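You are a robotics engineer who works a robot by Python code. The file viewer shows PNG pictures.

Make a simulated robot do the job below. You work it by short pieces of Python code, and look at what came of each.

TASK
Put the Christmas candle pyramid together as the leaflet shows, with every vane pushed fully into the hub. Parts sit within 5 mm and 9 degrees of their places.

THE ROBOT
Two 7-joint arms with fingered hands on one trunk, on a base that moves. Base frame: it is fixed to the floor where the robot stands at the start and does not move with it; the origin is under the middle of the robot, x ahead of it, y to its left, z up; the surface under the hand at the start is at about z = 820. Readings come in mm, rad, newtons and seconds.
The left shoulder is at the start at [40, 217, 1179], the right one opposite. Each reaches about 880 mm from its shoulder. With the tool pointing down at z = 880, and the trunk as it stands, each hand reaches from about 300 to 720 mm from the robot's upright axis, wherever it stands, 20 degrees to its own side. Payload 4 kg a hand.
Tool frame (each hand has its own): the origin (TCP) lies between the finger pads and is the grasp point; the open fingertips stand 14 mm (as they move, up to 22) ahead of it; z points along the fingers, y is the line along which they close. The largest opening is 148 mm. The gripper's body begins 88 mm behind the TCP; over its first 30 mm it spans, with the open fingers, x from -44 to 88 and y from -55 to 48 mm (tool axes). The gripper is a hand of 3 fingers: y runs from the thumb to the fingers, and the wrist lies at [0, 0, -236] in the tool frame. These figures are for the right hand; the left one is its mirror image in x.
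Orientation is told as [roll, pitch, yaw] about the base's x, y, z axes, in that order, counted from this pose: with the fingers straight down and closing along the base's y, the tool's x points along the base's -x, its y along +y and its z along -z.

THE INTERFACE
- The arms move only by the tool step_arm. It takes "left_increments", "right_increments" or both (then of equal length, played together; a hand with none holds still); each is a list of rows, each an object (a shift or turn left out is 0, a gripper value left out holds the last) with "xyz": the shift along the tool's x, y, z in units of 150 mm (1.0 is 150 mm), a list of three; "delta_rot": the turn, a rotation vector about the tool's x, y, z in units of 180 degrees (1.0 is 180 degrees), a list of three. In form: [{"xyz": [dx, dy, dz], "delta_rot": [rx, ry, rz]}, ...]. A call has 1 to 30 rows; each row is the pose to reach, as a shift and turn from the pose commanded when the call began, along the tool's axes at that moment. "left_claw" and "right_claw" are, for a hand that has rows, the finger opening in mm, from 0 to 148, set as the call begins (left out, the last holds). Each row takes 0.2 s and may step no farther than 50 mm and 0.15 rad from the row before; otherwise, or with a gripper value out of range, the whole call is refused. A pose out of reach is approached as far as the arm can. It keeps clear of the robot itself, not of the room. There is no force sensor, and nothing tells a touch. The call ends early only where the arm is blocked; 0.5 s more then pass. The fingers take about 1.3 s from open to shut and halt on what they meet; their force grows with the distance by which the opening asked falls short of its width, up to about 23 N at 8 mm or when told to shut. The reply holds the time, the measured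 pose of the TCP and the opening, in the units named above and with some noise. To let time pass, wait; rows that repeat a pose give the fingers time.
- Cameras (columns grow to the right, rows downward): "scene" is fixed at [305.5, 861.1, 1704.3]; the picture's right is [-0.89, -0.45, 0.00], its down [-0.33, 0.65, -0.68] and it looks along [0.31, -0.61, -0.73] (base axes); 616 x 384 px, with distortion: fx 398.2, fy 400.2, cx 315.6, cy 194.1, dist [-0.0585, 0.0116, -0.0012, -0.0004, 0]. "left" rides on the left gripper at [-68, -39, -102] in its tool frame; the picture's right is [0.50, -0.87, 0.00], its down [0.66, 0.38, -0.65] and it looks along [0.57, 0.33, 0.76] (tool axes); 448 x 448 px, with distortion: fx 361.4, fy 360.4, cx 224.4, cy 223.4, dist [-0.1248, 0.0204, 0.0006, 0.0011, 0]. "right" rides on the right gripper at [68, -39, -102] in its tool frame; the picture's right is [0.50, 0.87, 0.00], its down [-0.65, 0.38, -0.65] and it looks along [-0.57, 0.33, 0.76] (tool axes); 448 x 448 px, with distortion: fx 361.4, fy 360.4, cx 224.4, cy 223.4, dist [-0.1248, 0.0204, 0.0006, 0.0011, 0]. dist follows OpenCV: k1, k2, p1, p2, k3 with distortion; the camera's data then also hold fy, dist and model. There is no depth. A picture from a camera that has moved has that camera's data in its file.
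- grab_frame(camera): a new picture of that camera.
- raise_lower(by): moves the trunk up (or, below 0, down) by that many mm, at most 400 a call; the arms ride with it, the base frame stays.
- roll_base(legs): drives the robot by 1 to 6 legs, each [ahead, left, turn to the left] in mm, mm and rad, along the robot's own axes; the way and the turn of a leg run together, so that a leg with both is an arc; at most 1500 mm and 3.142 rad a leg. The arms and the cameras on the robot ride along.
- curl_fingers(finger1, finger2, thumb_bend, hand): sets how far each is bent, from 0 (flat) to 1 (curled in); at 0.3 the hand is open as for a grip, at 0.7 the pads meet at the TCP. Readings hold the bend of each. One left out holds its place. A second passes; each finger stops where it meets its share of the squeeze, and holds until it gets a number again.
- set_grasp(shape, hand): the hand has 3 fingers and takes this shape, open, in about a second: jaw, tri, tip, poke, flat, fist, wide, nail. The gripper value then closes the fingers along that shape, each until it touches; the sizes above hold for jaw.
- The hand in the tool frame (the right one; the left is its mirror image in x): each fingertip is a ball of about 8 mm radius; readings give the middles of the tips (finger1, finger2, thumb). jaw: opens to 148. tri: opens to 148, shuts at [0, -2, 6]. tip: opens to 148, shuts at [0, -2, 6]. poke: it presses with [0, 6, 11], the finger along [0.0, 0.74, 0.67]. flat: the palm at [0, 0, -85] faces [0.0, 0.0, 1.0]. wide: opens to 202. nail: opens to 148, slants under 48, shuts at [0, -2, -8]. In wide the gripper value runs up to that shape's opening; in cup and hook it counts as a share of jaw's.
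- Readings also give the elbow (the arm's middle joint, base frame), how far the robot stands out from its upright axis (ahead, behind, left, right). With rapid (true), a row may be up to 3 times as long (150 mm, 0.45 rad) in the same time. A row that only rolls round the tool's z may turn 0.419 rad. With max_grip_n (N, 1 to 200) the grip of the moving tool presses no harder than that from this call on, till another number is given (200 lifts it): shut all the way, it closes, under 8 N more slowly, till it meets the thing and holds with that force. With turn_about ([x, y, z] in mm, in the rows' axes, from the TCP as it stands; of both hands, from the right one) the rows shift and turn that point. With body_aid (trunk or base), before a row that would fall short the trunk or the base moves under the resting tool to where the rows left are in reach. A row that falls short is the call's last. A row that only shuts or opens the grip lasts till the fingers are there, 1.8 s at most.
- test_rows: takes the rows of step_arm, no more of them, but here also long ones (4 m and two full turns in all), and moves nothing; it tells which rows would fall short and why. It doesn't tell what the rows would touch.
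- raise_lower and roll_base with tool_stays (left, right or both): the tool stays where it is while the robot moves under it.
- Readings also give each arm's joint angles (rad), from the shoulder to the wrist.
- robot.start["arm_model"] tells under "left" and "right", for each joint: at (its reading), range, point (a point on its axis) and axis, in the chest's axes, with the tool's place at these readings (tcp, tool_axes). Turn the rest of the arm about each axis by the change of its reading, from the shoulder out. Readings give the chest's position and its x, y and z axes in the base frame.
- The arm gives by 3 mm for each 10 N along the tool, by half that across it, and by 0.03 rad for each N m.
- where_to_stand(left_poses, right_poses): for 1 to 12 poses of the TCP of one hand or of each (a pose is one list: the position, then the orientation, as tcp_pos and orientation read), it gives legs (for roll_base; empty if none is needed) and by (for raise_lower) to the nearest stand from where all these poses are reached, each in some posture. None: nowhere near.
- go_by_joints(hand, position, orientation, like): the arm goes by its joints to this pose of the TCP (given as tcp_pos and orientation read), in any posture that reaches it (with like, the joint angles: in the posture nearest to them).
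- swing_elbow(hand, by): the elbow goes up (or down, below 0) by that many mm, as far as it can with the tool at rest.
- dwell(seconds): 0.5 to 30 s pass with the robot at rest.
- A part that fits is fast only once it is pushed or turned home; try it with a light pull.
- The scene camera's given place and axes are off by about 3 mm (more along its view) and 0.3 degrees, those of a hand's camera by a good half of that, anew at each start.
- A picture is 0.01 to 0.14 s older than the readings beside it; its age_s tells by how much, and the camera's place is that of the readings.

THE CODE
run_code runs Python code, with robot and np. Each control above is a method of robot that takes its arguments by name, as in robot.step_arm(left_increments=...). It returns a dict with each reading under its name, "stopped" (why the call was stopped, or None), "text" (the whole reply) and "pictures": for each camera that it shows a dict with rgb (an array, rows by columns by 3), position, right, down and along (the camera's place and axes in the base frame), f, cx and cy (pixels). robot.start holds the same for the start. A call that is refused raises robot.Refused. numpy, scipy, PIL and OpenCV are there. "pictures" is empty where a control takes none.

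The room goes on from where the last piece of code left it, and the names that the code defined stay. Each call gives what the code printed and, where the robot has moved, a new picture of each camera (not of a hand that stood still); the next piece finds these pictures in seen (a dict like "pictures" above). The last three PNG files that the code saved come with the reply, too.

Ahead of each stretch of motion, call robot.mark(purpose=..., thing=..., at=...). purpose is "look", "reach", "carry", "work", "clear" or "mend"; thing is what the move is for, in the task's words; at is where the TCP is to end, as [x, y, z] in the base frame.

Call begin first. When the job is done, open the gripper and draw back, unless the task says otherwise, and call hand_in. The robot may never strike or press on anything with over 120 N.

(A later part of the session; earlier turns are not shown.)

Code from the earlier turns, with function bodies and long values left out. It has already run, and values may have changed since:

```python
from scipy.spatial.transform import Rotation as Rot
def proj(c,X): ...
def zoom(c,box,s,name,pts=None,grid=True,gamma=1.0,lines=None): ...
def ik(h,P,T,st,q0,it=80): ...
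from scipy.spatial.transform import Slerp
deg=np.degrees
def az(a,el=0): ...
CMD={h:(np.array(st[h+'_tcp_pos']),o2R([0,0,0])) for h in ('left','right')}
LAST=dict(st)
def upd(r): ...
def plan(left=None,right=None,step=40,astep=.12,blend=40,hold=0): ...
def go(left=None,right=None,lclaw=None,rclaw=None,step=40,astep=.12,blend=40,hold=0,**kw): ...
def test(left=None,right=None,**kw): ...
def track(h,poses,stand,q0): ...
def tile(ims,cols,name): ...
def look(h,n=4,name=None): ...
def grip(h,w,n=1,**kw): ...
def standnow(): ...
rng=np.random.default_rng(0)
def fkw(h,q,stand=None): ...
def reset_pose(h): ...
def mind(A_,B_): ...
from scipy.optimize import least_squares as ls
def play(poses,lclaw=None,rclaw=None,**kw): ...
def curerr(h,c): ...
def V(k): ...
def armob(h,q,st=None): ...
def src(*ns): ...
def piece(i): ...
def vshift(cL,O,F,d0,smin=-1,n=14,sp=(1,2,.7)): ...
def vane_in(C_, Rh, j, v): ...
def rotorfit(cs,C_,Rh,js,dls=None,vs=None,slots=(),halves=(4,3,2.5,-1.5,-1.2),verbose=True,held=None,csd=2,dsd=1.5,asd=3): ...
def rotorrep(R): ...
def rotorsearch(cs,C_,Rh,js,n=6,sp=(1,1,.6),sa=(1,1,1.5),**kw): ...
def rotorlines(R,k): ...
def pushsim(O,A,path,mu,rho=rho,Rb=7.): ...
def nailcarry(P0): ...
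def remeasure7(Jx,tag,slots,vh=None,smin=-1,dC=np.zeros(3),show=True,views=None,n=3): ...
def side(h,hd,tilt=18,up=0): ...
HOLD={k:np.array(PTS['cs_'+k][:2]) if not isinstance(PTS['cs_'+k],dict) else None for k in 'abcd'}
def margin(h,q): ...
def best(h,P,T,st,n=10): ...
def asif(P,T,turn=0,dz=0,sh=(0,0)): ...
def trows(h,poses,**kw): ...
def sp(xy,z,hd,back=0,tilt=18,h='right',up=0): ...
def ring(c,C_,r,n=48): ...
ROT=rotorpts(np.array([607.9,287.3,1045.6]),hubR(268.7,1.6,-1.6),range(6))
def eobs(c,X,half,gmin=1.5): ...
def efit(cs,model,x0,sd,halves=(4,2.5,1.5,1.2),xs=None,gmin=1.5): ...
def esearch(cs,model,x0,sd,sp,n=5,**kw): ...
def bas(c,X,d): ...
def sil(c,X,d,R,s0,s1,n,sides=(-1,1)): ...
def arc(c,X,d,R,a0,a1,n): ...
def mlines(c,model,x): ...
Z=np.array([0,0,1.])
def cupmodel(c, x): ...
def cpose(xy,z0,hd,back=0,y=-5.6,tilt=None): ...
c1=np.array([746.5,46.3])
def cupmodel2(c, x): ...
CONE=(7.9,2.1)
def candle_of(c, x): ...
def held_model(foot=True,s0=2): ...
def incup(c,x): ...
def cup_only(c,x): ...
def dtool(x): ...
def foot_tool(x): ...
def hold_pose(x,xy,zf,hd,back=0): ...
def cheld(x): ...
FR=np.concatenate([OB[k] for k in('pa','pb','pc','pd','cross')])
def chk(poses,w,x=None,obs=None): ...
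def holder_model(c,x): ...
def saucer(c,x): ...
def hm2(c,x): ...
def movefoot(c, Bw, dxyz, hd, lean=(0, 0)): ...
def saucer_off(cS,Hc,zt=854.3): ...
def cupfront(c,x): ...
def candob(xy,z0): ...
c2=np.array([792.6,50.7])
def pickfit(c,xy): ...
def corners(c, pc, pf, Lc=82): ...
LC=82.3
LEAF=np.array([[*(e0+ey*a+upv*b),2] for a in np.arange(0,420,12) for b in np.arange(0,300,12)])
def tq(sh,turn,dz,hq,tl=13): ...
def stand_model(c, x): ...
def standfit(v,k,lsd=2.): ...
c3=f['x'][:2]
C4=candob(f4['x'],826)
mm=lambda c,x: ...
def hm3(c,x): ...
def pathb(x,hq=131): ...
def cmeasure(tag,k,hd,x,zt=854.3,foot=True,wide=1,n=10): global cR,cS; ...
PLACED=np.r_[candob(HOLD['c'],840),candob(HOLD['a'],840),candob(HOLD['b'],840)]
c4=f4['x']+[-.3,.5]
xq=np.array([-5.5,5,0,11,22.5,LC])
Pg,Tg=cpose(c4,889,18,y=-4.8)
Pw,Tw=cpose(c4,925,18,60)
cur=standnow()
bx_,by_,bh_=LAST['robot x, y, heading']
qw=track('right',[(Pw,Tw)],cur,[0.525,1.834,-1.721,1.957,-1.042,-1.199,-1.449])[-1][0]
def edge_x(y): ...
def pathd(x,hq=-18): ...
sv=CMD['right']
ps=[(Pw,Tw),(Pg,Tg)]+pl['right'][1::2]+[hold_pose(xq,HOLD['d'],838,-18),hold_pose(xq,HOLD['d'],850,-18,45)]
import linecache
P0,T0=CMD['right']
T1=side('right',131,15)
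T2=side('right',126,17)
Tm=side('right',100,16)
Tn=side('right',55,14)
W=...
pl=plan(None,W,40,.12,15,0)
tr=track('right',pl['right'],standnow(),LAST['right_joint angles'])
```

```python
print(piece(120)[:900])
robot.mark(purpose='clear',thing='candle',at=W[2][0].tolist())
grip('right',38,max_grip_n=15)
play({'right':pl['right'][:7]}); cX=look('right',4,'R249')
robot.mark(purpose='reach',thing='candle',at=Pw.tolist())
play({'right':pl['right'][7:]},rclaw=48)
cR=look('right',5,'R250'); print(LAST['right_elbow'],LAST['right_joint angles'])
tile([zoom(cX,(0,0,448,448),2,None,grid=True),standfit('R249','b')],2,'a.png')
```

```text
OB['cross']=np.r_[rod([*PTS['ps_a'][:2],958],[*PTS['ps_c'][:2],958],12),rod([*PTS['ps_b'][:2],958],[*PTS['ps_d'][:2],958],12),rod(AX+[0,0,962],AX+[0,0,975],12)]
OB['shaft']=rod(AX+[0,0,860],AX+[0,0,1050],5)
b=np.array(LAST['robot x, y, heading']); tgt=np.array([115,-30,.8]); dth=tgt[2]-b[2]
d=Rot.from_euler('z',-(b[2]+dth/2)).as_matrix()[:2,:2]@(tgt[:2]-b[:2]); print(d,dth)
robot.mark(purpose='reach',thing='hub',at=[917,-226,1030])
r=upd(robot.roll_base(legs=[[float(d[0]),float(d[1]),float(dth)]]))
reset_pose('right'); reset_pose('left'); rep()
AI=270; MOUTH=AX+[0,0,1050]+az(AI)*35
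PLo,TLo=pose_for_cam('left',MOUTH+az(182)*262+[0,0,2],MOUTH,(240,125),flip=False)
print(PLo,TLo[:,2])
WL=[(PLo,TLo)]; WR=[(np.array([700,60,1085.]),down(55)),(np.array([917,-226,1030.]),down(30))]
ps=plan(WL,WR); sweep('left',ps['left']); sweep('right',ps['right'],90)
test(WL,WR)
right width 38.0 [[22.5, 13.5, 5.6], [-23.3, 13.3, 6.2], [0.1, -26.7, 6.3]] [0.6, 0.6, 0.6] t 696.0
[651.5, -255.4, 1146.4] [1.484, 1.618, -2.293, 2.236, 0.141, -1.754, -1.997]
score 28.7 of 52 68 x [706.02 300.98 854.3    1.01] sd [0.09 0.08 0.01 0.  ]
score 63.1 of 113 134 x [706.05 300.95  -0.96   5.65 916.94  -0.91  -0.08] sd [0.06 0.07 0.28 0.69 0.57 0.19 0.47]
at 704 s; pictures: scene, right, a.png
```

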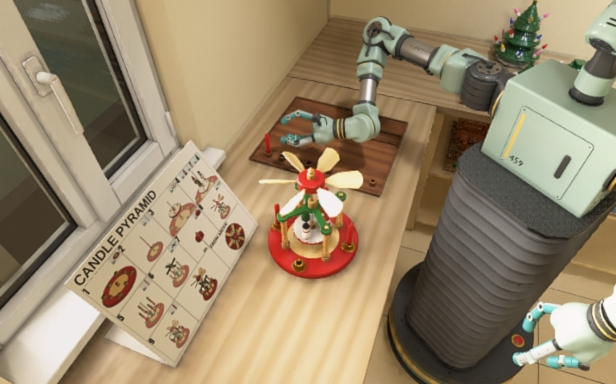

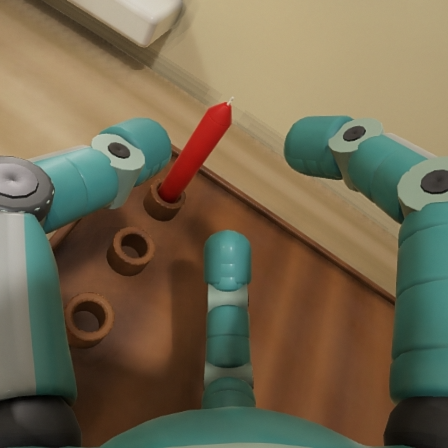

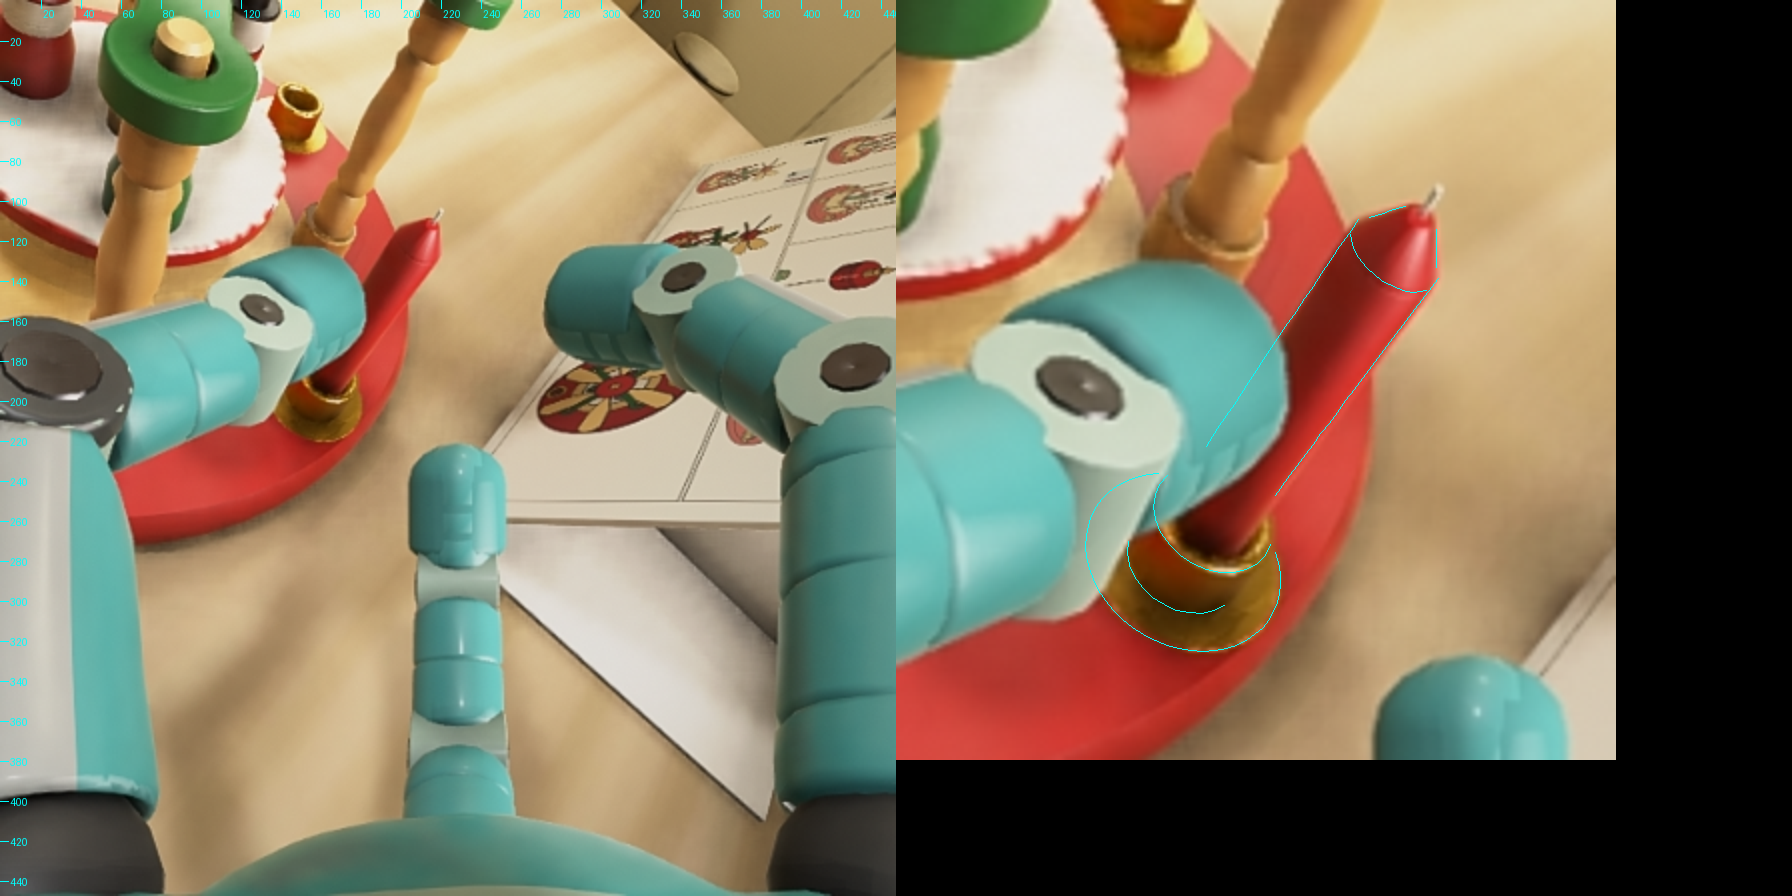

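```python
robot.mark(purpose='reach',thing='candle',at=Pw.tolist())
r=upd(robot.raise_lower(by=float(1235-LAST['chest position'][2]),tool_stays='right'))
b=np.array(LAST['robot x, y, heading']); tgt=np.array([52,400,.32]); dth=tgt[2]-b[2]
d=Rot.from_euler('z',-(b[2]+dth/2)).as_matrix()[:2,:2]@(tgt[:2]-b[:2])/np.sinc(dth/2/np.pi); print(d,dth)
if not r.get('stopped'): r=upd(robot.roll_base(legs=[[float(d[0]),float(d[1]),float(dth)]],tool_stays='right'))
print({k:LAST[k] for k in('stopped','time','right_tcp_pos','left_tcp_pos','right_elbow','left_elbow','right_joint angles','robot x, y, heading','chest position')})
for h in('left','right'): reset_pose(h)
```

```text
[236.9  374.19] -0.776
{'stopped': None, 'time': 714.8, 'right_tcp_pos': [820.4, 17.8, 925.1], 'left_tcp_pos': [356.4, 746.4, 1069.4], 'right_elbow': [405.8, -56.9, 1182.4], 'left_elbow': [120.6, 960.4, 1171.4], 'right_joint angles': [1.388, 1.147, -2.33, 1.173, -1.176, -0.78, -1.239], 'robot x, y, heading': [53.9, 395.8, 0.31], 'chest position': [54.6, 394.2, 1232.8]}
at 715 s; pictures: scene, right, left
```

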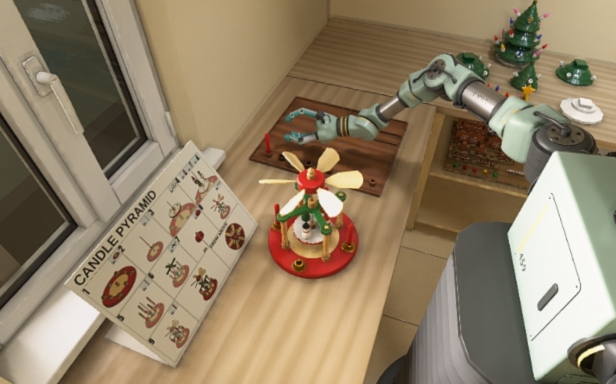

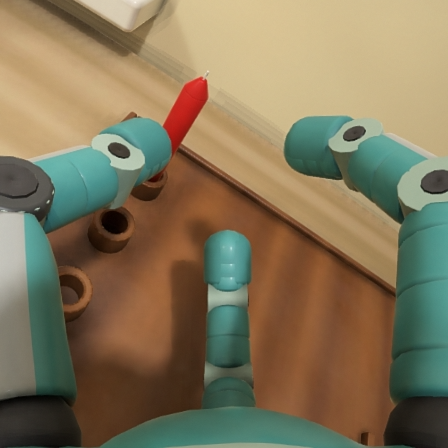

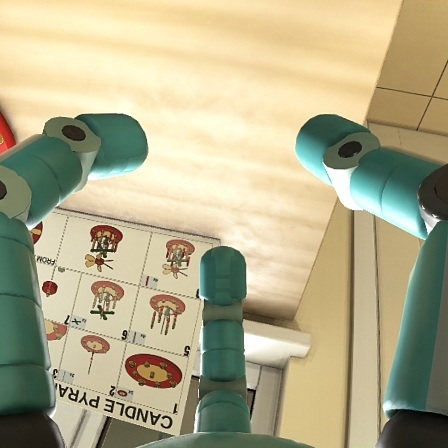

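```python
cR=look('right',6,'R251')
f3=esearch(cR,cup_only,c3,[4,4],[1.5,1.5],n=6,gmin=.6); print('cup 3 was',c3.round(1),'c4',c4.round(1))
f4b=esearch(cR,cupfront,c4+f3['x']-c3,[2,2],[.7,.7],n=4,gmin=.6,halves=(2.5,1.5,1.2))
c4n=.5*(c4+f3['x']-c3+f4b['x']); TILT=12
Pg,Tg=cpose(c4n,889,20,y=-4.8); Pg=Pg+Tg[:,2]*.8; Pb,_=cpose(c4n,899,20,28,y=-5.8)
WA=[(Pb,Tg,16),(Pg,Tg,7)]; pa=plan(None,WA,40,.1,10,0)['right']
CUPS=np.concatenate([np.array([[*(np.array(xy)+az(a)[:2]*10),839.5,2.3] for a in range(0,360,20)]) for xy in(c3,c2,c4n)])
C4=candob(c4n,826); chk(pa,48,obs=dict(c4=C4,cups=CUPS))
sv=CMD['right']; CMD['right']=(Pg+[0,0,45],Tg); pl=plan(None,pathd(xq),40,.12,50,0); CMD['right']=sv
ps=[pa[0],(Pg,Tg),(Pg+[0,0,45],Tg)]+pl['right'][1::2]+[hold_pose(xq,HOLD['d'],838,-18),hold_pose(xq,HOLD['d'],850,-18,45)]
print(trows('right',ps))
tr=track('right',pa+pl['right'],standnow(),LAST['right_joint angles']); print([round(min(mind(armob('right',t[0]),ROT),mind(np.array([[*fkw('right',t[0])[2],65]]),ROT))) for t in tr],[round(mind(armob('right',t[0]),PLACED)) for t in tr],fkw('right',tr[-1][0])[2].round(0))
```

```text
score 13.6 of 38 40 x [839.03  54.74] sd [0.09 0.07]
cup 3 was [839.9  55.2] c4 [886.6  59.9]
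score 13.8 of 24 32 x [885.09  58.65] sd [0.11 0.11]
c4 6 [50, 40, 29, 16, 11, 7, 6, 6, 6]
cups 14 [56, 46, 35, 27, 25, 23, 18, 15, 14]
every row is in reach
[172, 165, 156, 147, 141, 135, 129, 123, 121, 142, 155, 168, 181, 196, 214, 229, 243, 256, 262, 252, 233, 216, 197, 179, 159, 132, 108, 102, 99, 98, 102, 109, 119, 128, 130, 124, 120, 121, 121, 121] [188, 182, 176, 171, 168, 164, 159, 155, 153, 172, 176, 186, 201, 218, 238, 254, 268, 283, 289, 286, 271, 251, 229, 205, 180, 161, 143, 134, 124, 114, 105, 101, 99, 100, 98, 91, 87, 87, 87, 87] [360. 181. 931.]
at 715 s; pictures: scene
```

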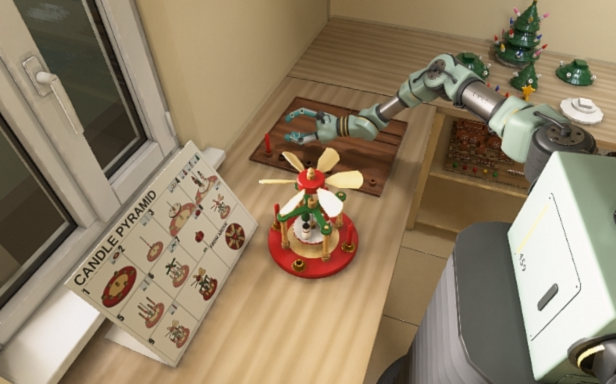

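```python
robot.mark(purpose='reach',thing='candle',at=Pg.tolist())
play({'right':pa})
cR=look('right',5,'R252'); print(LAST['right_fingertips'],curerr('right',cR).round(1))
f,X=pickfit(cR,c4n)
tile([zoom(cR,(100,80,324,304),4,None,gamma=.8,lines=mlines(cR,cupmodel,f['x']))],1,'a.png')
```

```text
[[26.9, 15.8, 6.1], [-27.0, 16.2, 6.0], [0.1, -32.3, 5.8]] [-0.5  1.5 -0.2]
score 83.8 of 135 138 x [886.01  60.58 841.84  11.92   8.12  -0.01  -0.16  -0.16   0.13   6.78 910.28 918.03   2.1 ] sd [0.05 0.03 0.01 0.03 0.04 0.28 0.08 0.26 0.08 0.03 0.28 0.28 0.1 ]
candle in tool [-1.8 -4.   6.2]
at 718 s; pictures: scene, right, a.png
```

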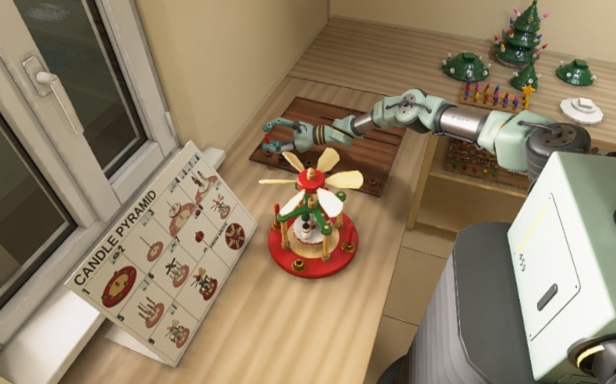

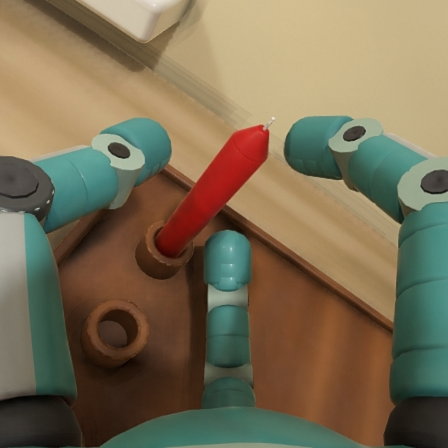

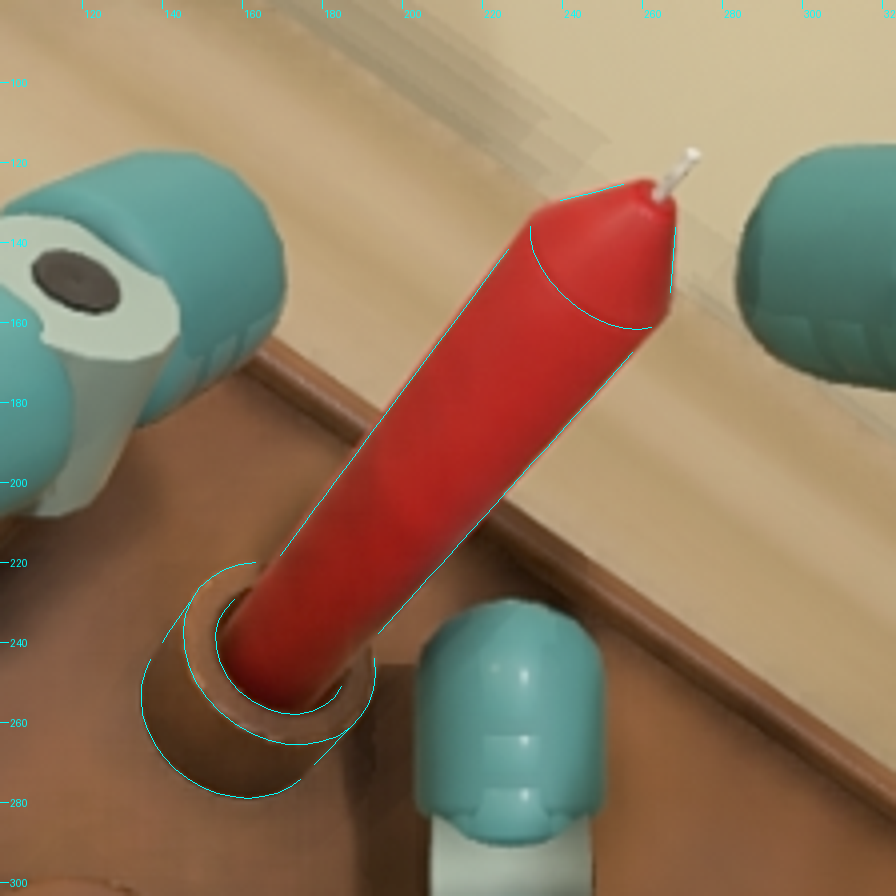

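```python
P0,T0=CMD['right']
go(right=[(P0+az(20)*1.2,T0,3)],max_grip_n=8)
grip('right',0,max_grip_n=8)
tp=np.array(LAST['right_fingertips']); gap=tp[:2,1].mean()-tp[2,1]
if gap>24.5: upd(robot.dwell(seconds=.6)); print(LAST['right_fingertips'])
cIn=look('right',4,'R253')
tile([zoom(cIn,(125,95,295,290),5,None,gamma=.7)],1,'a.png')
```

```text
right width 15.4 [[9.8, 7.2, 4.6], [-11.9, 8.3, 5.1], [0.2, -16.8, 5.6]] [0.68, 0.67, 0.65] t 720.0
[[6.7, 6.0, 4.6], [-9.4, 7.4, 3.8], [0.1, -15.0, 6.6]]
at 721 s; pictures: scene, right, a.png
```

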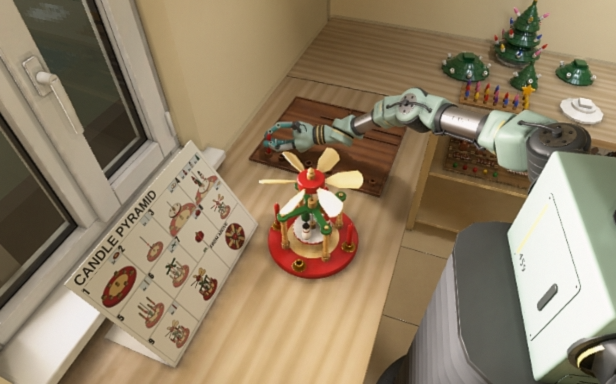

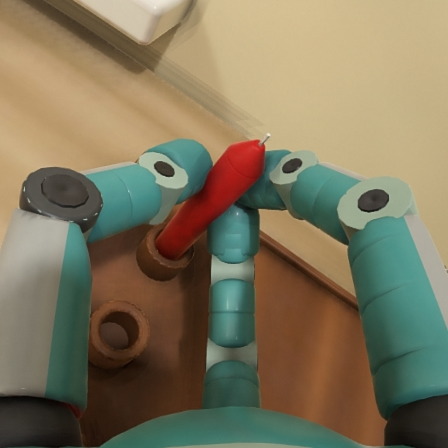

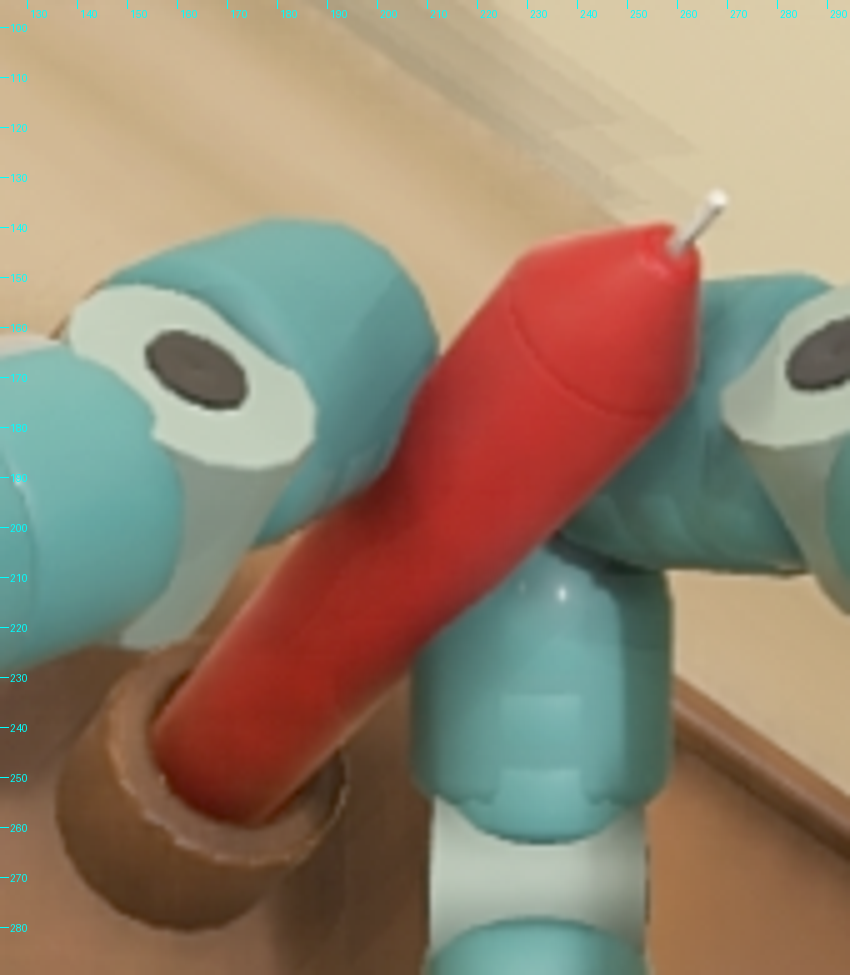

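```python
mm=lambda c,x:[l if i!=1 else l[9:] for i,l in enumerate(hm3(c,x)[:-1]) if i!=4]
def f_(x):
    B,d=candle_of(cIn,np.r_[x,LC]); cup=B+d*(841.8-B[2])/d[2]
    return np.r_[proj(cIn,B+d*(LC+CONE[0]))-[259.5,144.5],(cup[:2]-kk['x'])/.7,(B[2]-827.8)/1,(x[0]+4.5)/2]
kk=efit(cIn,cup_only,f['x'][:2],[3,3]); xi=ls(f_,[-4.8,3,0,14,21]).x; print(xi.round(1))
H0=esearch(cIn,mm,np.r_[xi,LC],[1.5,1,2,1.5,1,.01],[.4,.4,.5,.6,.4,0],gmin=.6,n=8)
tile([zoom(cIn,(125,95,295,290),5,None,gamma=.7,lines=mlines(cIn,mm,H0['x']))],1,'a.png')
```

```text
[-4.1  1.6 -0.6 16.7 19.2]
score 49.2 of 64 66 x [-5.06 -0.75  0.48 14.32 19.21 82.3 ] sd [0.11 0.26 0.18 0.4  0.18 0.01]
at 721 s; pictures: a.png
```

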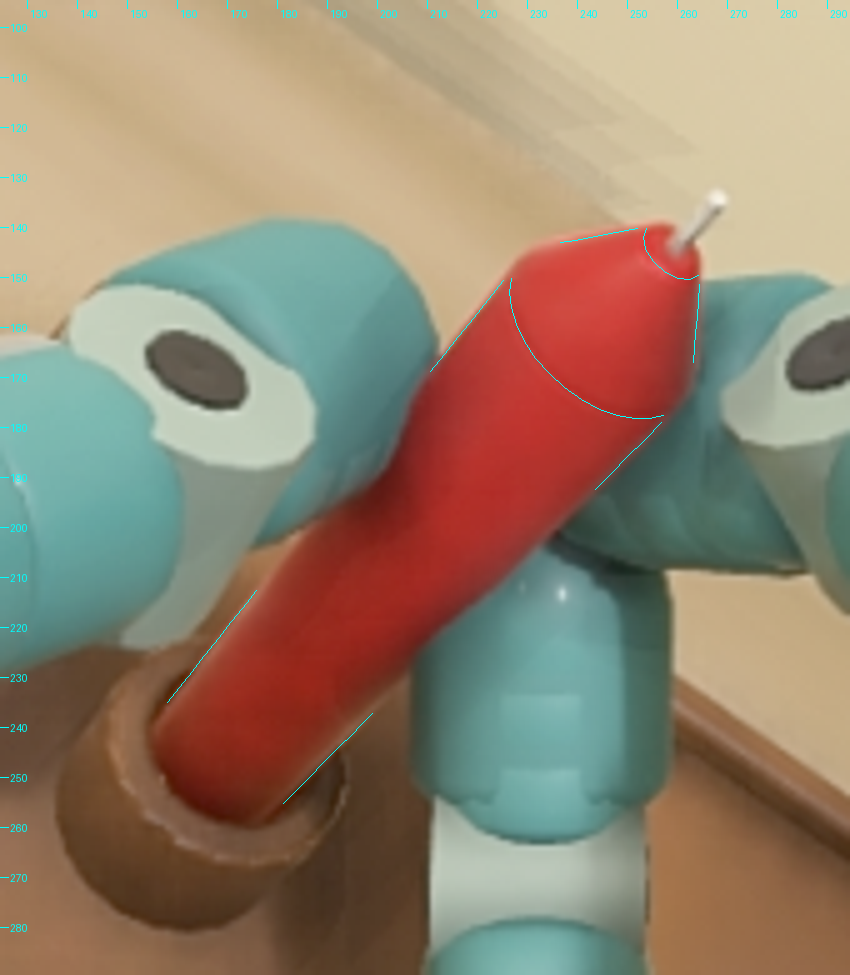

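```python
def cup3(c,x):
    C_=np.array([x[0],x[1],x[2]]); return [arc(c,C_,Z,11.88,-95,95,22),arc(c,C_,Z,8.1,-70,70,12),arc(c,C_-[0,0,15.4],Z,11.88,-80,80,18)]
for v,xy in(('R222',c1),('R223',c1),('R231',c2),('R232',c2),('R241',c3),('R243',c3),('R252',c4n),('R253',c4n)):
    c=V(v); R_=[efit(c,cup3,[*(np.array(xy)+rng.normal(0,1,2)),841.8],[3,3,.6],gmin=.6,halves=(3,2,1.5,1.2)) for i in range(4)]; g=max(R_,key=lambda r:r['score'])
    a=c['T'].T@(g['x']-c['P']); d=c['T'].T@Z; print(v,round(g['score']),g['x'].round(1),'upright axis at tool x=0:',(a-d*a[0]/d[0]).round(1),'tilt',deg(np.arcsin(-d[2])).round(1),'cup px',proj(c,g['x']).round(1))
```

```text
Traceback (most recent call last):
  File "code431", line 5, in <module>
    a=c['T'].T@(g['x']-c['P']); d=c['T'].T@Z; print(v,round(g['score']),g['x'].round(1),'upright axis at tool x=0:',(a-d*a[0]/d[0]).round(1),'tilt',deg(np.arcsin(-d[2])).round(1),'cup px',proj(c,g['x']).round(1))
      ~^^^^^
KeyError: 'T'
at 721 s; pictures: none, as the robot has not moved
```

```python
for v,xy in(('R222',c1),('R223',c1),('R231',c2),('R232',c2),('R241',c3),('R243',c3),('R252',c4n),('R253',c4n)):
    c=globals()[v]; R_=[efit(c,cup3,[*(np.array(xy)+rng.normal(0,1,2)),841.8],[3,3,.6],gmin=.6,halves=(3,2,1.5,1.2)) for i in range(4)]; g=max(R_,key=lambda r:r['score'])
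    a=c['T'].T@(g['x']-c['P']); d=c['T'].T@Z; print(v,round(g['score']),g['x'].round(1),'upright axis at tool x=0:',(a-d*a[0]/d[0]).round(1),'tilt',deg(np.arcsin(-d[2])).round(1),'cup px',proj(c,g['x']).round(1))
```

```text
R222 36 [745.9  46.6 841.9] upright axis at tool x=0: [ 0.  -5.7  5.2] tilt 16.2 cup px [169.5 235. ]
R223 31 [745.3  46.6 841.5] upright axis at tool x=0: [ 0.  -6.3  5.3] tilt 16.2 cup px [168.8 233.6]
R231 38 [792.9  51.6 842.1] upright axis at tool x=0: [ 0.  -5.3  6.6] tilt 15.9 cup px [171.6 232.9]
R232 32 [794.   50.5 841.4] upright axis at tool x=0: [ 0.  -4.7  4.3] tilt 16.0 cup px [172. 237.]
R241 35 [839.2  56.2 842.1] upright axis at tool x=0: [ 0.  -4.4  3.6] tilt 11.2 cup px [169.6 246.4]
R243 31 [840.1  54.6 841.6] upright axis at tool x=0: [ 0.  -5.1  5.2] tilt 11.3 cup px [168.4 243.3]
R252 39 [885.7  60.6 842.2] upright axis at tool x=0: [ 0.  -4.3  5.5] tilt 12.2 cup px [170.  242.2]
R253 37 [886.   59.6 842.1] upright axis at tool x=0: [ 0.  -3.4  5.6] tilt 12.0 cup px [170.6 244.2]
at 721 s; pictures: none, as the robot has not moved
```

```python
P0,T0=CMD['right']; P1=P0+az(20-90)*2.3-az(20)*1.0
robot.mark(purpose='mend',thing='candle',at=P1.tolist())
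play({'right':[(P0,T0),(P1,T0),(P1,T0)]},rclaw=42,max_grip_n=15)
cR=look('right',5,'R254'); print(LAST['right_fingertips'])
f,X=pickfit(cR,c4n); print(proj(cR,f['x'][:3]).round(1))
tile([zoom(cR,(100,80,324,304),4,None,gamma=.8,lines=mlines(cR,cupmodel,f['x']))],1,'a.png')
```

```text
[[24.8, 15.0, 5.3], [-25.7, 13.3, 5.9], [-0.3, -29.6, 5.4]]
score 83.5 of 137 138 x [886.57  60.14 841.84  11.89   8.1    0.07   0.1   -0.16   0.11   6.77 910.6  918.41   2.1 ] sd [0.05 0.03 0.01 0.03 0.04 0.28 0.09 0.26 0.08 0.03 0.29 0.29 0.1 ]
candle in tool [-3.3 -4.9  7. ]
[167.4 242.9]
at 723 s; pictures: scene, right, a.png
```

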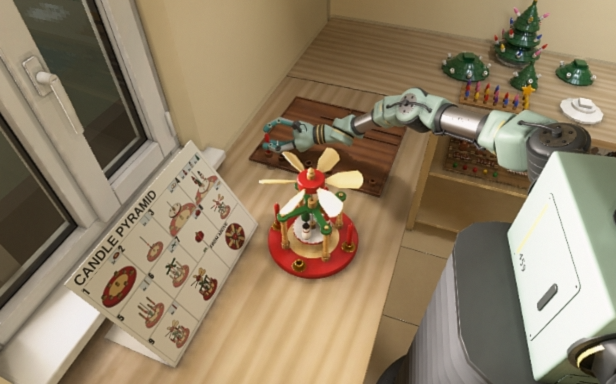

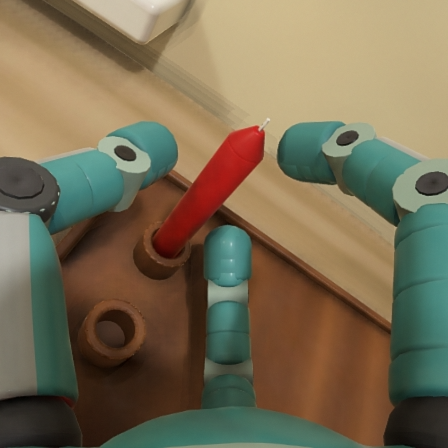

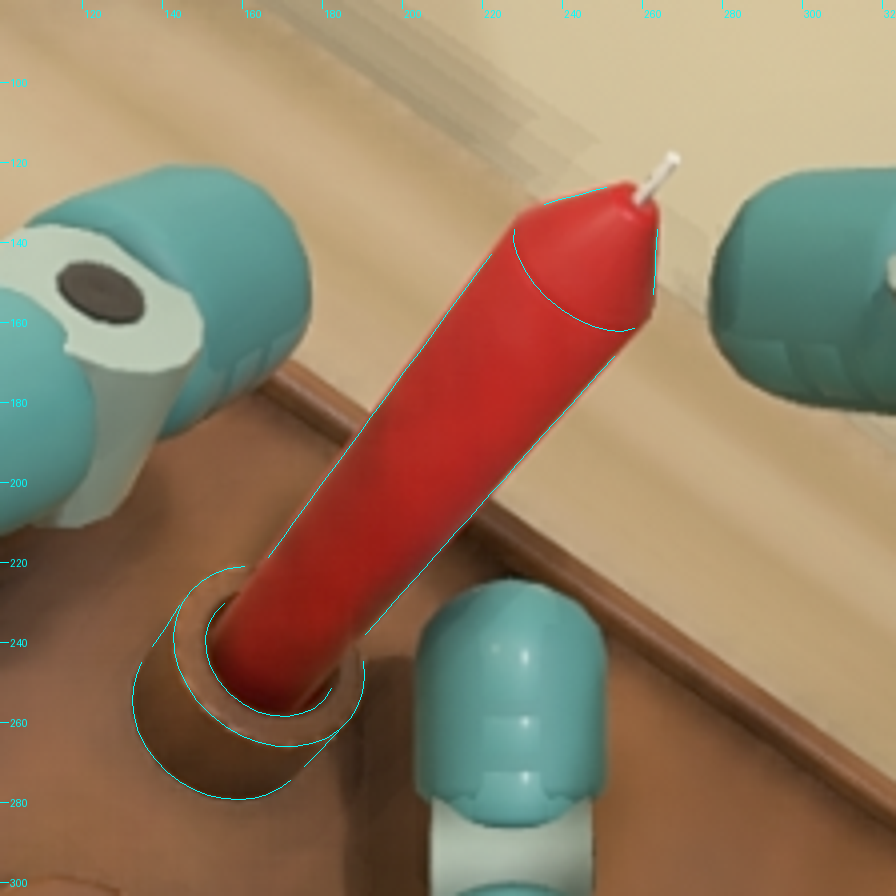

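```python
grip('right',0,max_grip_n=8)
tp=np.array(LAST['right_fingertips']); gap=tp[:2,1].mean()-tp[2,1]
if gap>24.5: upd(robot.dwell(seconds=.6)); print(LAST['right_fingertips'])
cIn=look('right',4,'R255')
tile([zoom(cIn,(125,95,295,290),5,None,gamma=.7),zoom(R243,(125,95,295,290),5,None,gamma=.7)],2,'a.png')
```

```text
right width 17.4 [[11.6, 7.8, 3.9], [-9.0, 7.1, 4.3], [0.2, -16.5, 5.4]] [0.67, 0.69, 0.65] t 724.5
at 725 s; pictures: scene, right, a.png
```

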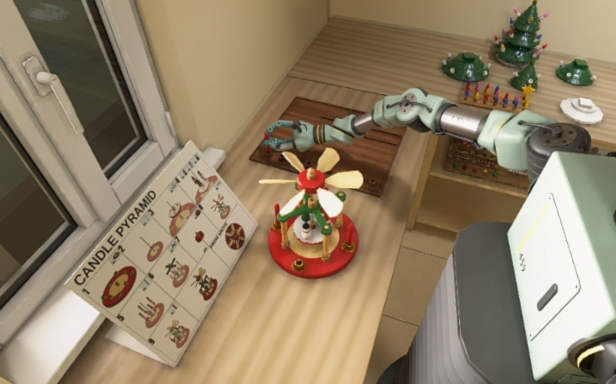

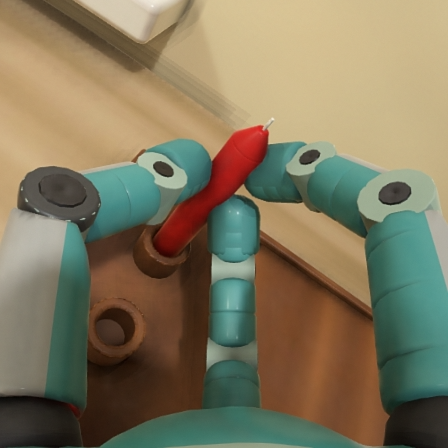

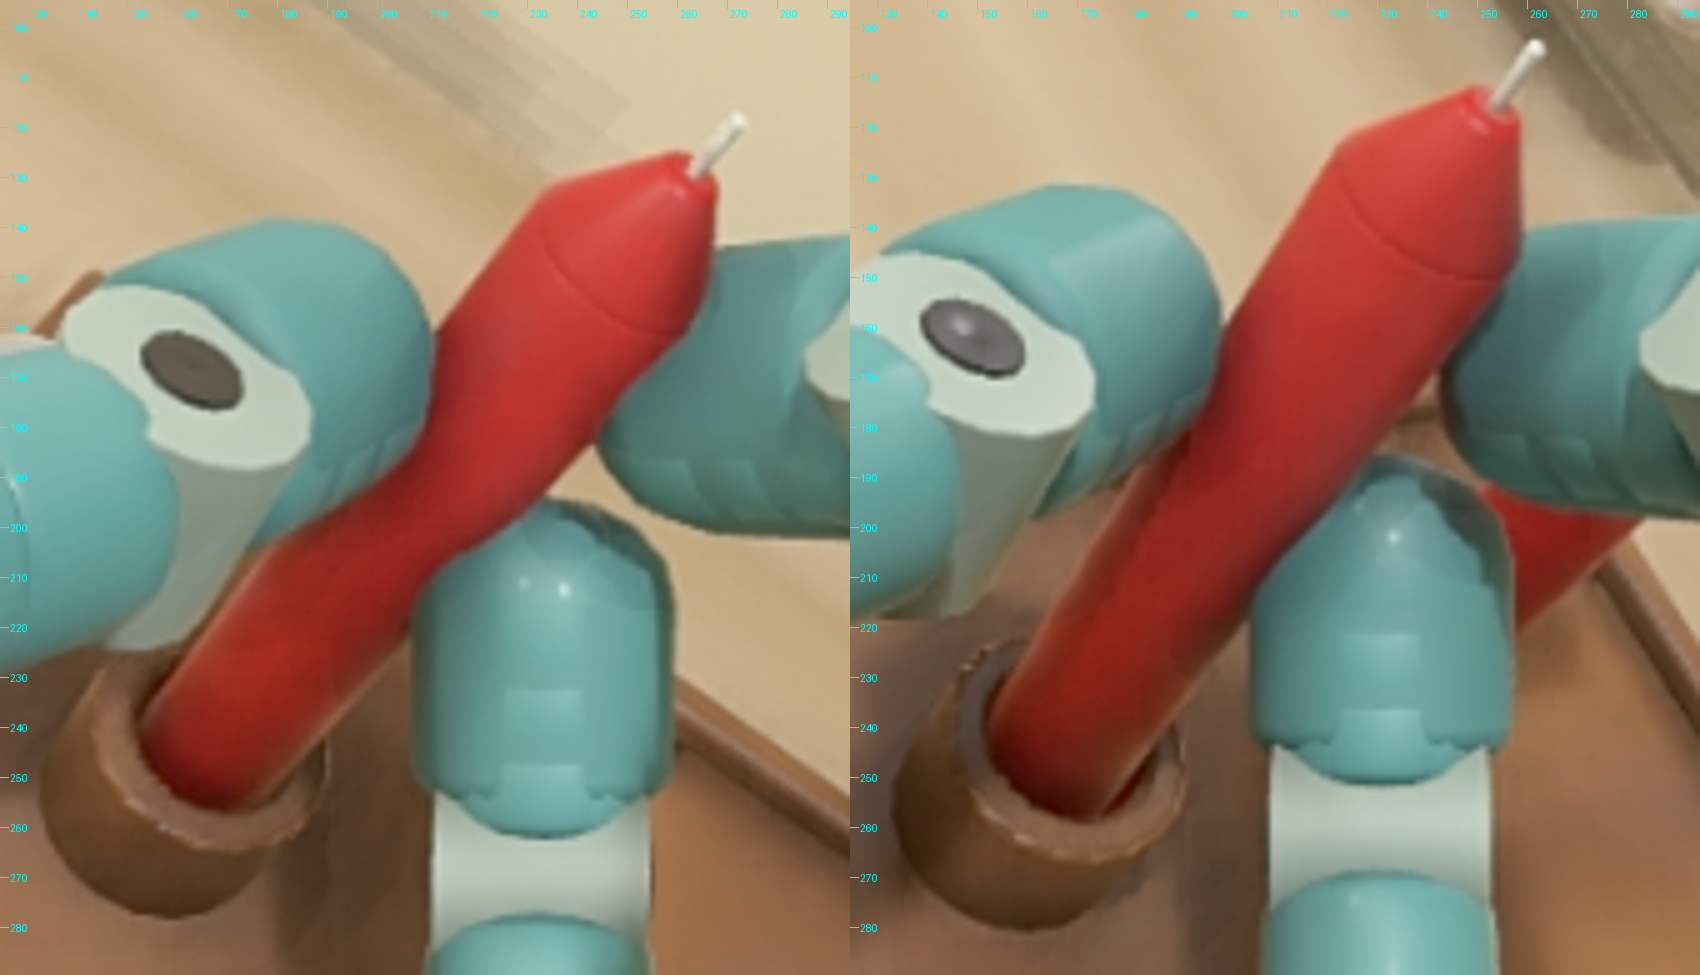

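```python
P0,T0=CMD['right']
robot.mark(purpose='carry',thing='candle',at=(P0+[-10,-2,45]).tolist())
go(right=[(P0+[0,0,18],T0,8),(P0+[-10,-2,45],T0,15)],blend=6)
cR=look('right',5,'R256'); print(LAST['right_fingertips'],LAST['time'])
H1=esearch(cR,hm3,[-4.6,5.5,1.5,11,21,LC],[2,2,4,4,3,.01],[.7,1,1.2,1.5,.8,0],gmin=.6,n=16); xh=H1['x']
tile([zoom(cR,(125,95,295,290),5,None,gamma=.7,lines=mlines(cR,hm3,xh))],1,'a.png')
Wd=pathd(xh); pl=plan(None,Wd,42,.125,50,0); print(len(pl['right']))
chk(pl['right'],18,xh,obs=dict(rot=ROT,frame=FR,placed=PLACED))
print(trows('right',pl['right'][1::2]+[hold_pose(xh,HOLD['d'],838,-18),hold_pose(xh,HOLD['d'],850,-18,45)]))
tr=track('right',pl['right'],standnow(),LAST['right_joint angles']); print([tuple(fkw('right',t[0])[2].round(0).astype(int).tolist()) for t in tr[::3]])
```

```text
[[11.6, 7.8, 3.9], [-9.0, 7.1, 4.3], [0.2, -16.5, 5.4]] 726.2
score 52.8 of 91 98 x [-5.02  6.51  2.12  8.66 20.06 82.3 ] sd [0.11 0.31 0.07 0.17 0.19 0.01]
31
rot 44 [149, 140, 119, 106, 102, 106, 109, 91, 86, 89, 90, 76, 65, 59, 56, 61, 60, 48, 46, 45, 44, 44, 45, 46, 47, 49, 53, 57, 59, 61, 62]
frame 16 [188, 169, 154, 146, 144, 135, 119, 101, 92, 81, 68, 56, 63, 77, 74, 50, 40, 40, 39, 37, 36, 35, 32, 28, 23, 21, 19, 17, 17, 16, 16]
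placed 30 [173, 162, 140, 118, 102, 93, 80, 77, 84, 93, 99, 72, 54, 38, 32, 30, 41, 57, 64, 70, 76, 81, 84, 85, 85, 85, 84, 83, 83, 84, 83]
every row is in reach
[(428, -32, 1162), (355, -103, 1187), (295, -137, 1205), (259, -151, 1217), (284, -141, 1203), (375, -73, 1129), (408, 39, 1024), (379, 113, 958), (342, 180, 920), (347, 185, 923), (346, 184, 923)]
at 726 s; pictures: scene, right, a.png
```

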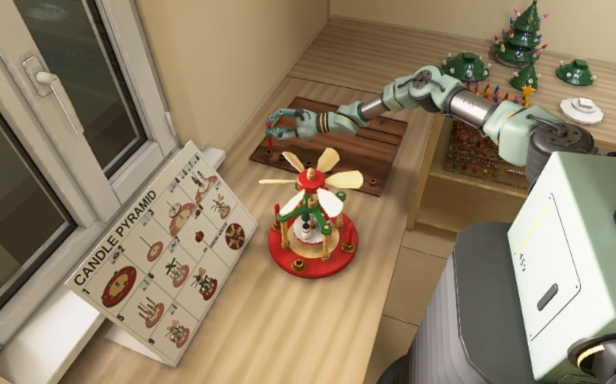

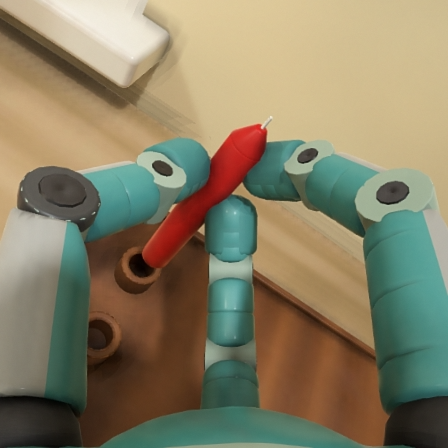

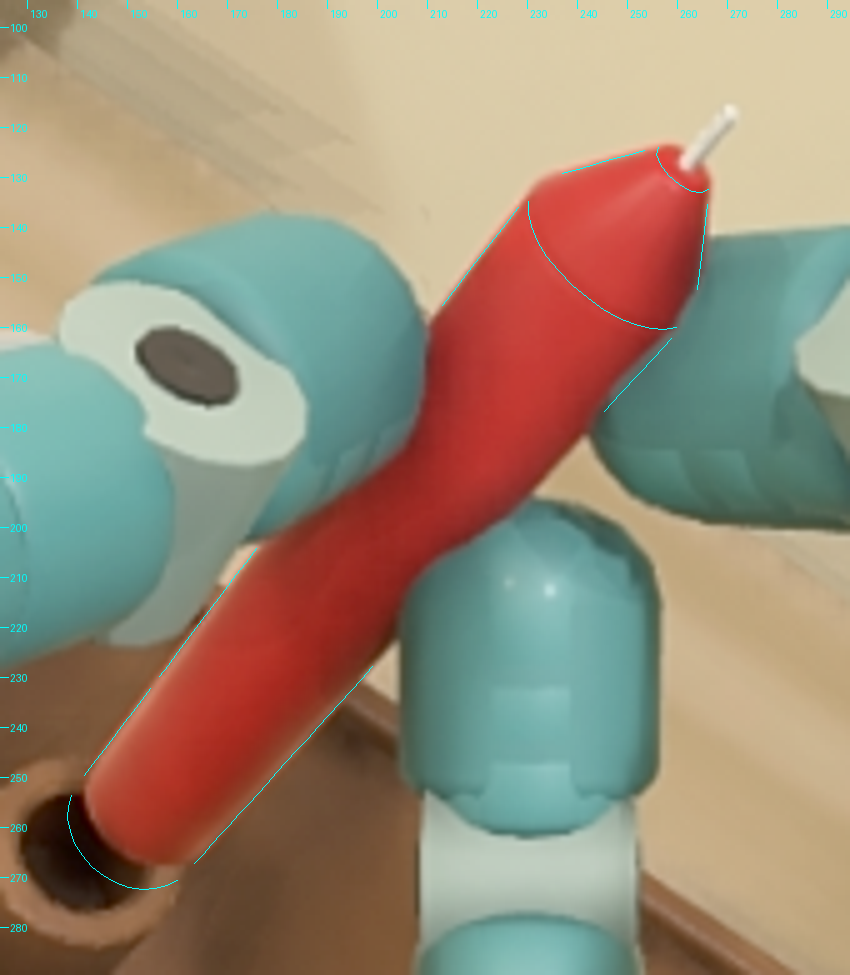

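```python
xi=corners(cR,np.array([262,128.]),np.array([147.5,264.])); print(xi.round(1))
H1=esearch(cR,hm3,np.r_[xi,LC],[2,2,4,4,3,.01],[.2,.3,.3,.3,.3,0],gmin=.6,n=6,halves=(2,1.5,1.2)); xh=H1['x']
tile([zoom(cR,(125,95,295,290),5,None,gamma=.7,lines=mlines(cR,hm3,xh))],1,'b.png')
assert 10<xh[3]<14
Wd=pathd(xh); pl=plan(None,Wd,42,.125,50,0); ps=pl['right']
t=trows('right',ps[1::2]+[hold_pose(xh,HOLD['d'],838,-18)]); print(t); assert t.startswith('every')
robot.mark(purpose='carry',thing='candle',at=Wd[-1][0].tolist())
r=play({'right':ps[:19]}); print(LAST['right_elbow'],LAST['right_joint angles'],LAST['right_fingertips'],LAST['time'])
cR=look('right',4,'R257')
H2=esearch(cR,hm3,xh,[2,2,4,4,3,.01],[.4,.8,.8,1.3,.5,0],gmin=.6,n=12)
tile([zoom(cR,(125,95,295,290),5,None,gamma=.7,lines=mlines(cR,hm3,H2['x']))],1,'a.png')
```

```text
[-5.8  4.2  0.9 12.3 22.3]
score 52.3 of 96 98 x [-4.57  7.93  1.61 10.48 19.95 82.3 ] sd [0.11 0.32 0.07 0.16 0.2  0.01]
every row is in reach
[395.7, 33.5, 1011.8] [0.714, 0.766, -1.726, 2.431, -0.194, -1.868, -2.592] [[13.2, 6.3, 4.4], [-9.0, 7.1, 4.3], [0.2, -16.5, 5.4]] 731.4
score 58.6 of 84 98 x [-4.17  9.56  0.    9.31 19.75 82.3 ] sd [0.11 0.34 0.07 0.17 0.21 0.01]
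at 731 s; pictures: scene, right, b.png, a.png
```

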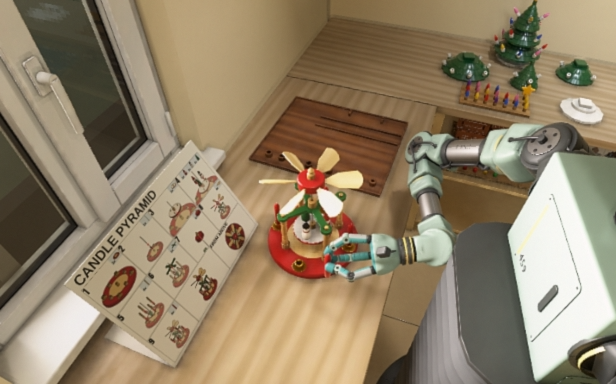

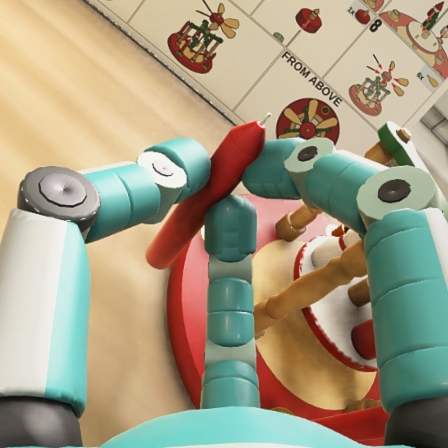

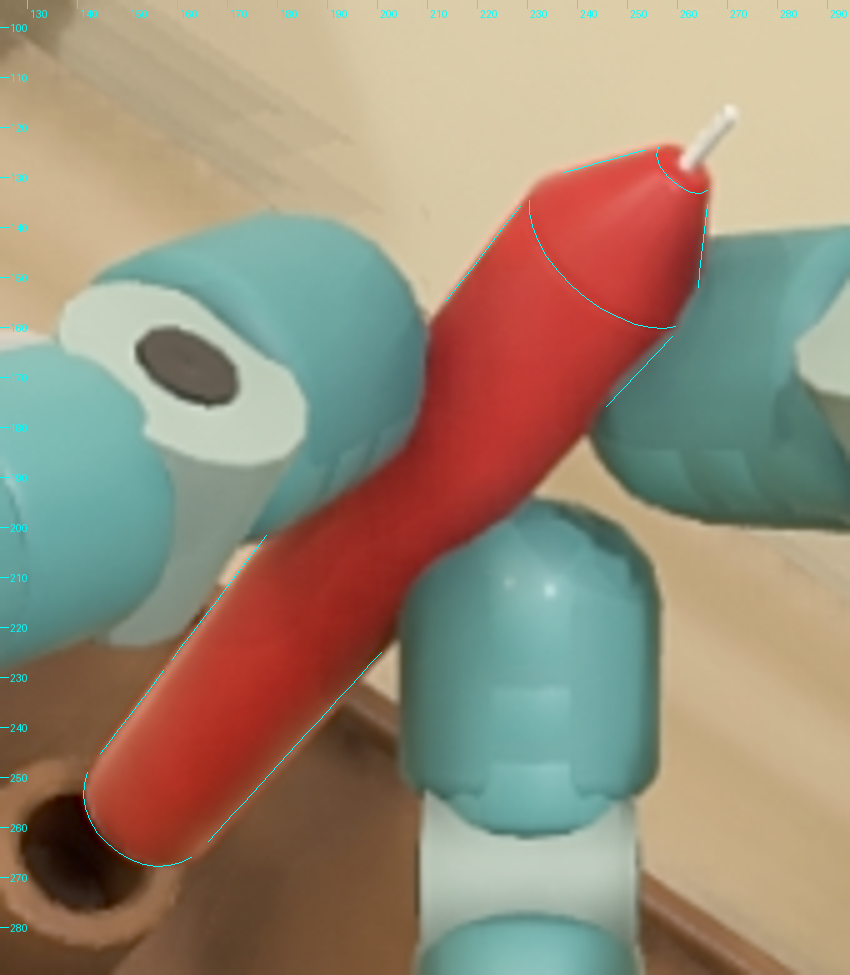

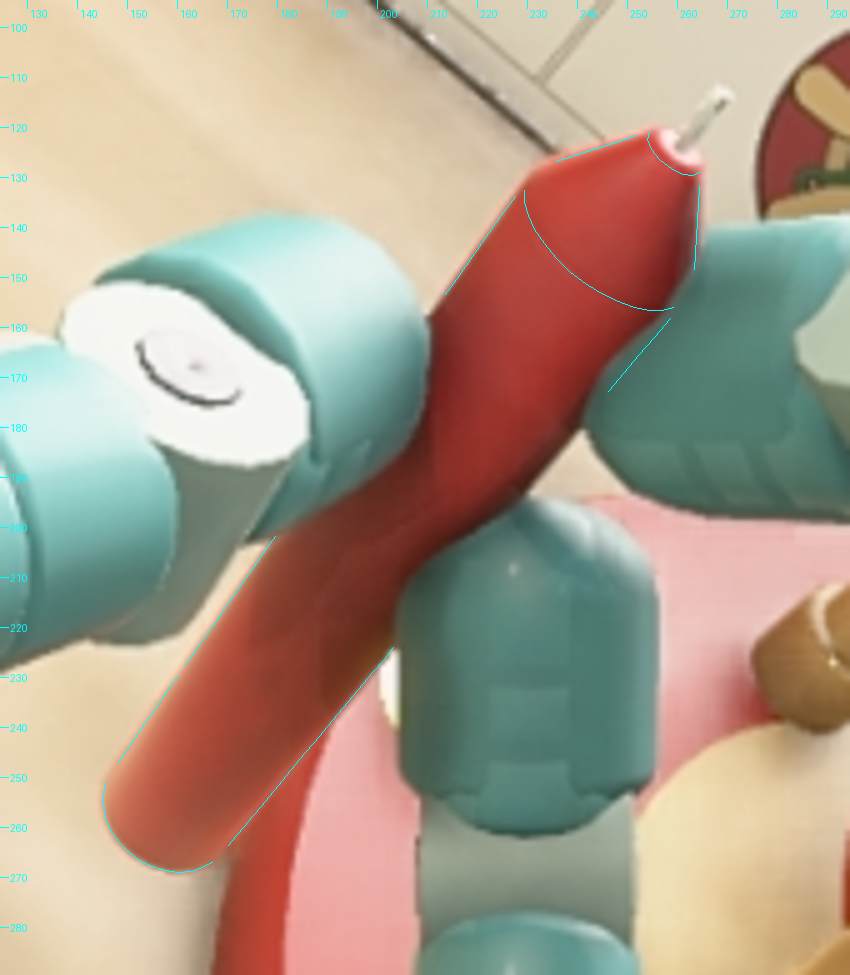

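```python
xh=H2['x'].copy()
Wd=pathd(xh)[4:]; pl=plan(None,Wd,42,.125,30,0); ps=pl['right']; print(len(ps))
chk(ps,18,xh,obs=dict(rot=ROT,frame=FR,placed=PLACED))
t=trows('right',ps+[hold_pose(xh,HOLD['d'],838,-18)]); print(t); assert t.startswith('every')
robot.mark(purpose='carry',thing='candle',at=Wd[-1][0].tolist())
r=play(pl); print(LAST['right_elbow'],LAST['right_joint angles'])
M=cmeasure(258,'d',-18,xh,wide=1.5,n=14)
```

```text
13
rot 44 [45, 44, 44, 44, 45, 46, 47, 49, 52, 56, 58, 60, 61]
frame 15 [38, 36, 36, 34, 31, 27, 23, 20, 18, 17, 16, 15, 15]
placed 66 [66, 72, 78, 84, 87, 87, 88, 88, 86, 86, 86, 86, 86]
every row is in reach
[335.9, 186.3, 914.2] [0.449, 0.26, -1.124, 1.909, -0.037, -2.405, -2.464]
score 38.1 of 66 68 x [593.31 390.33 854.3    1.  ] sd [0.05 0.05 0.01 0.  ]
score 34.5 of 83 98 x [-5.33  5.94 -0.12  7.26 21.44 82.3 ] sd [0.14 0.46 0.09 0.25 0.27 0.01]
foot-holder ahead,left,up [-6.   2.7  7.6] lean [2.1 0.4] err [0.2 1.8 0.5] [[13.2, 6.3, 4.4], [-9.0, 7.1, 4.3], [0.2, -16.5, 5.4]] 734.5
at 734 s; pictures: scene, right, a.png
```

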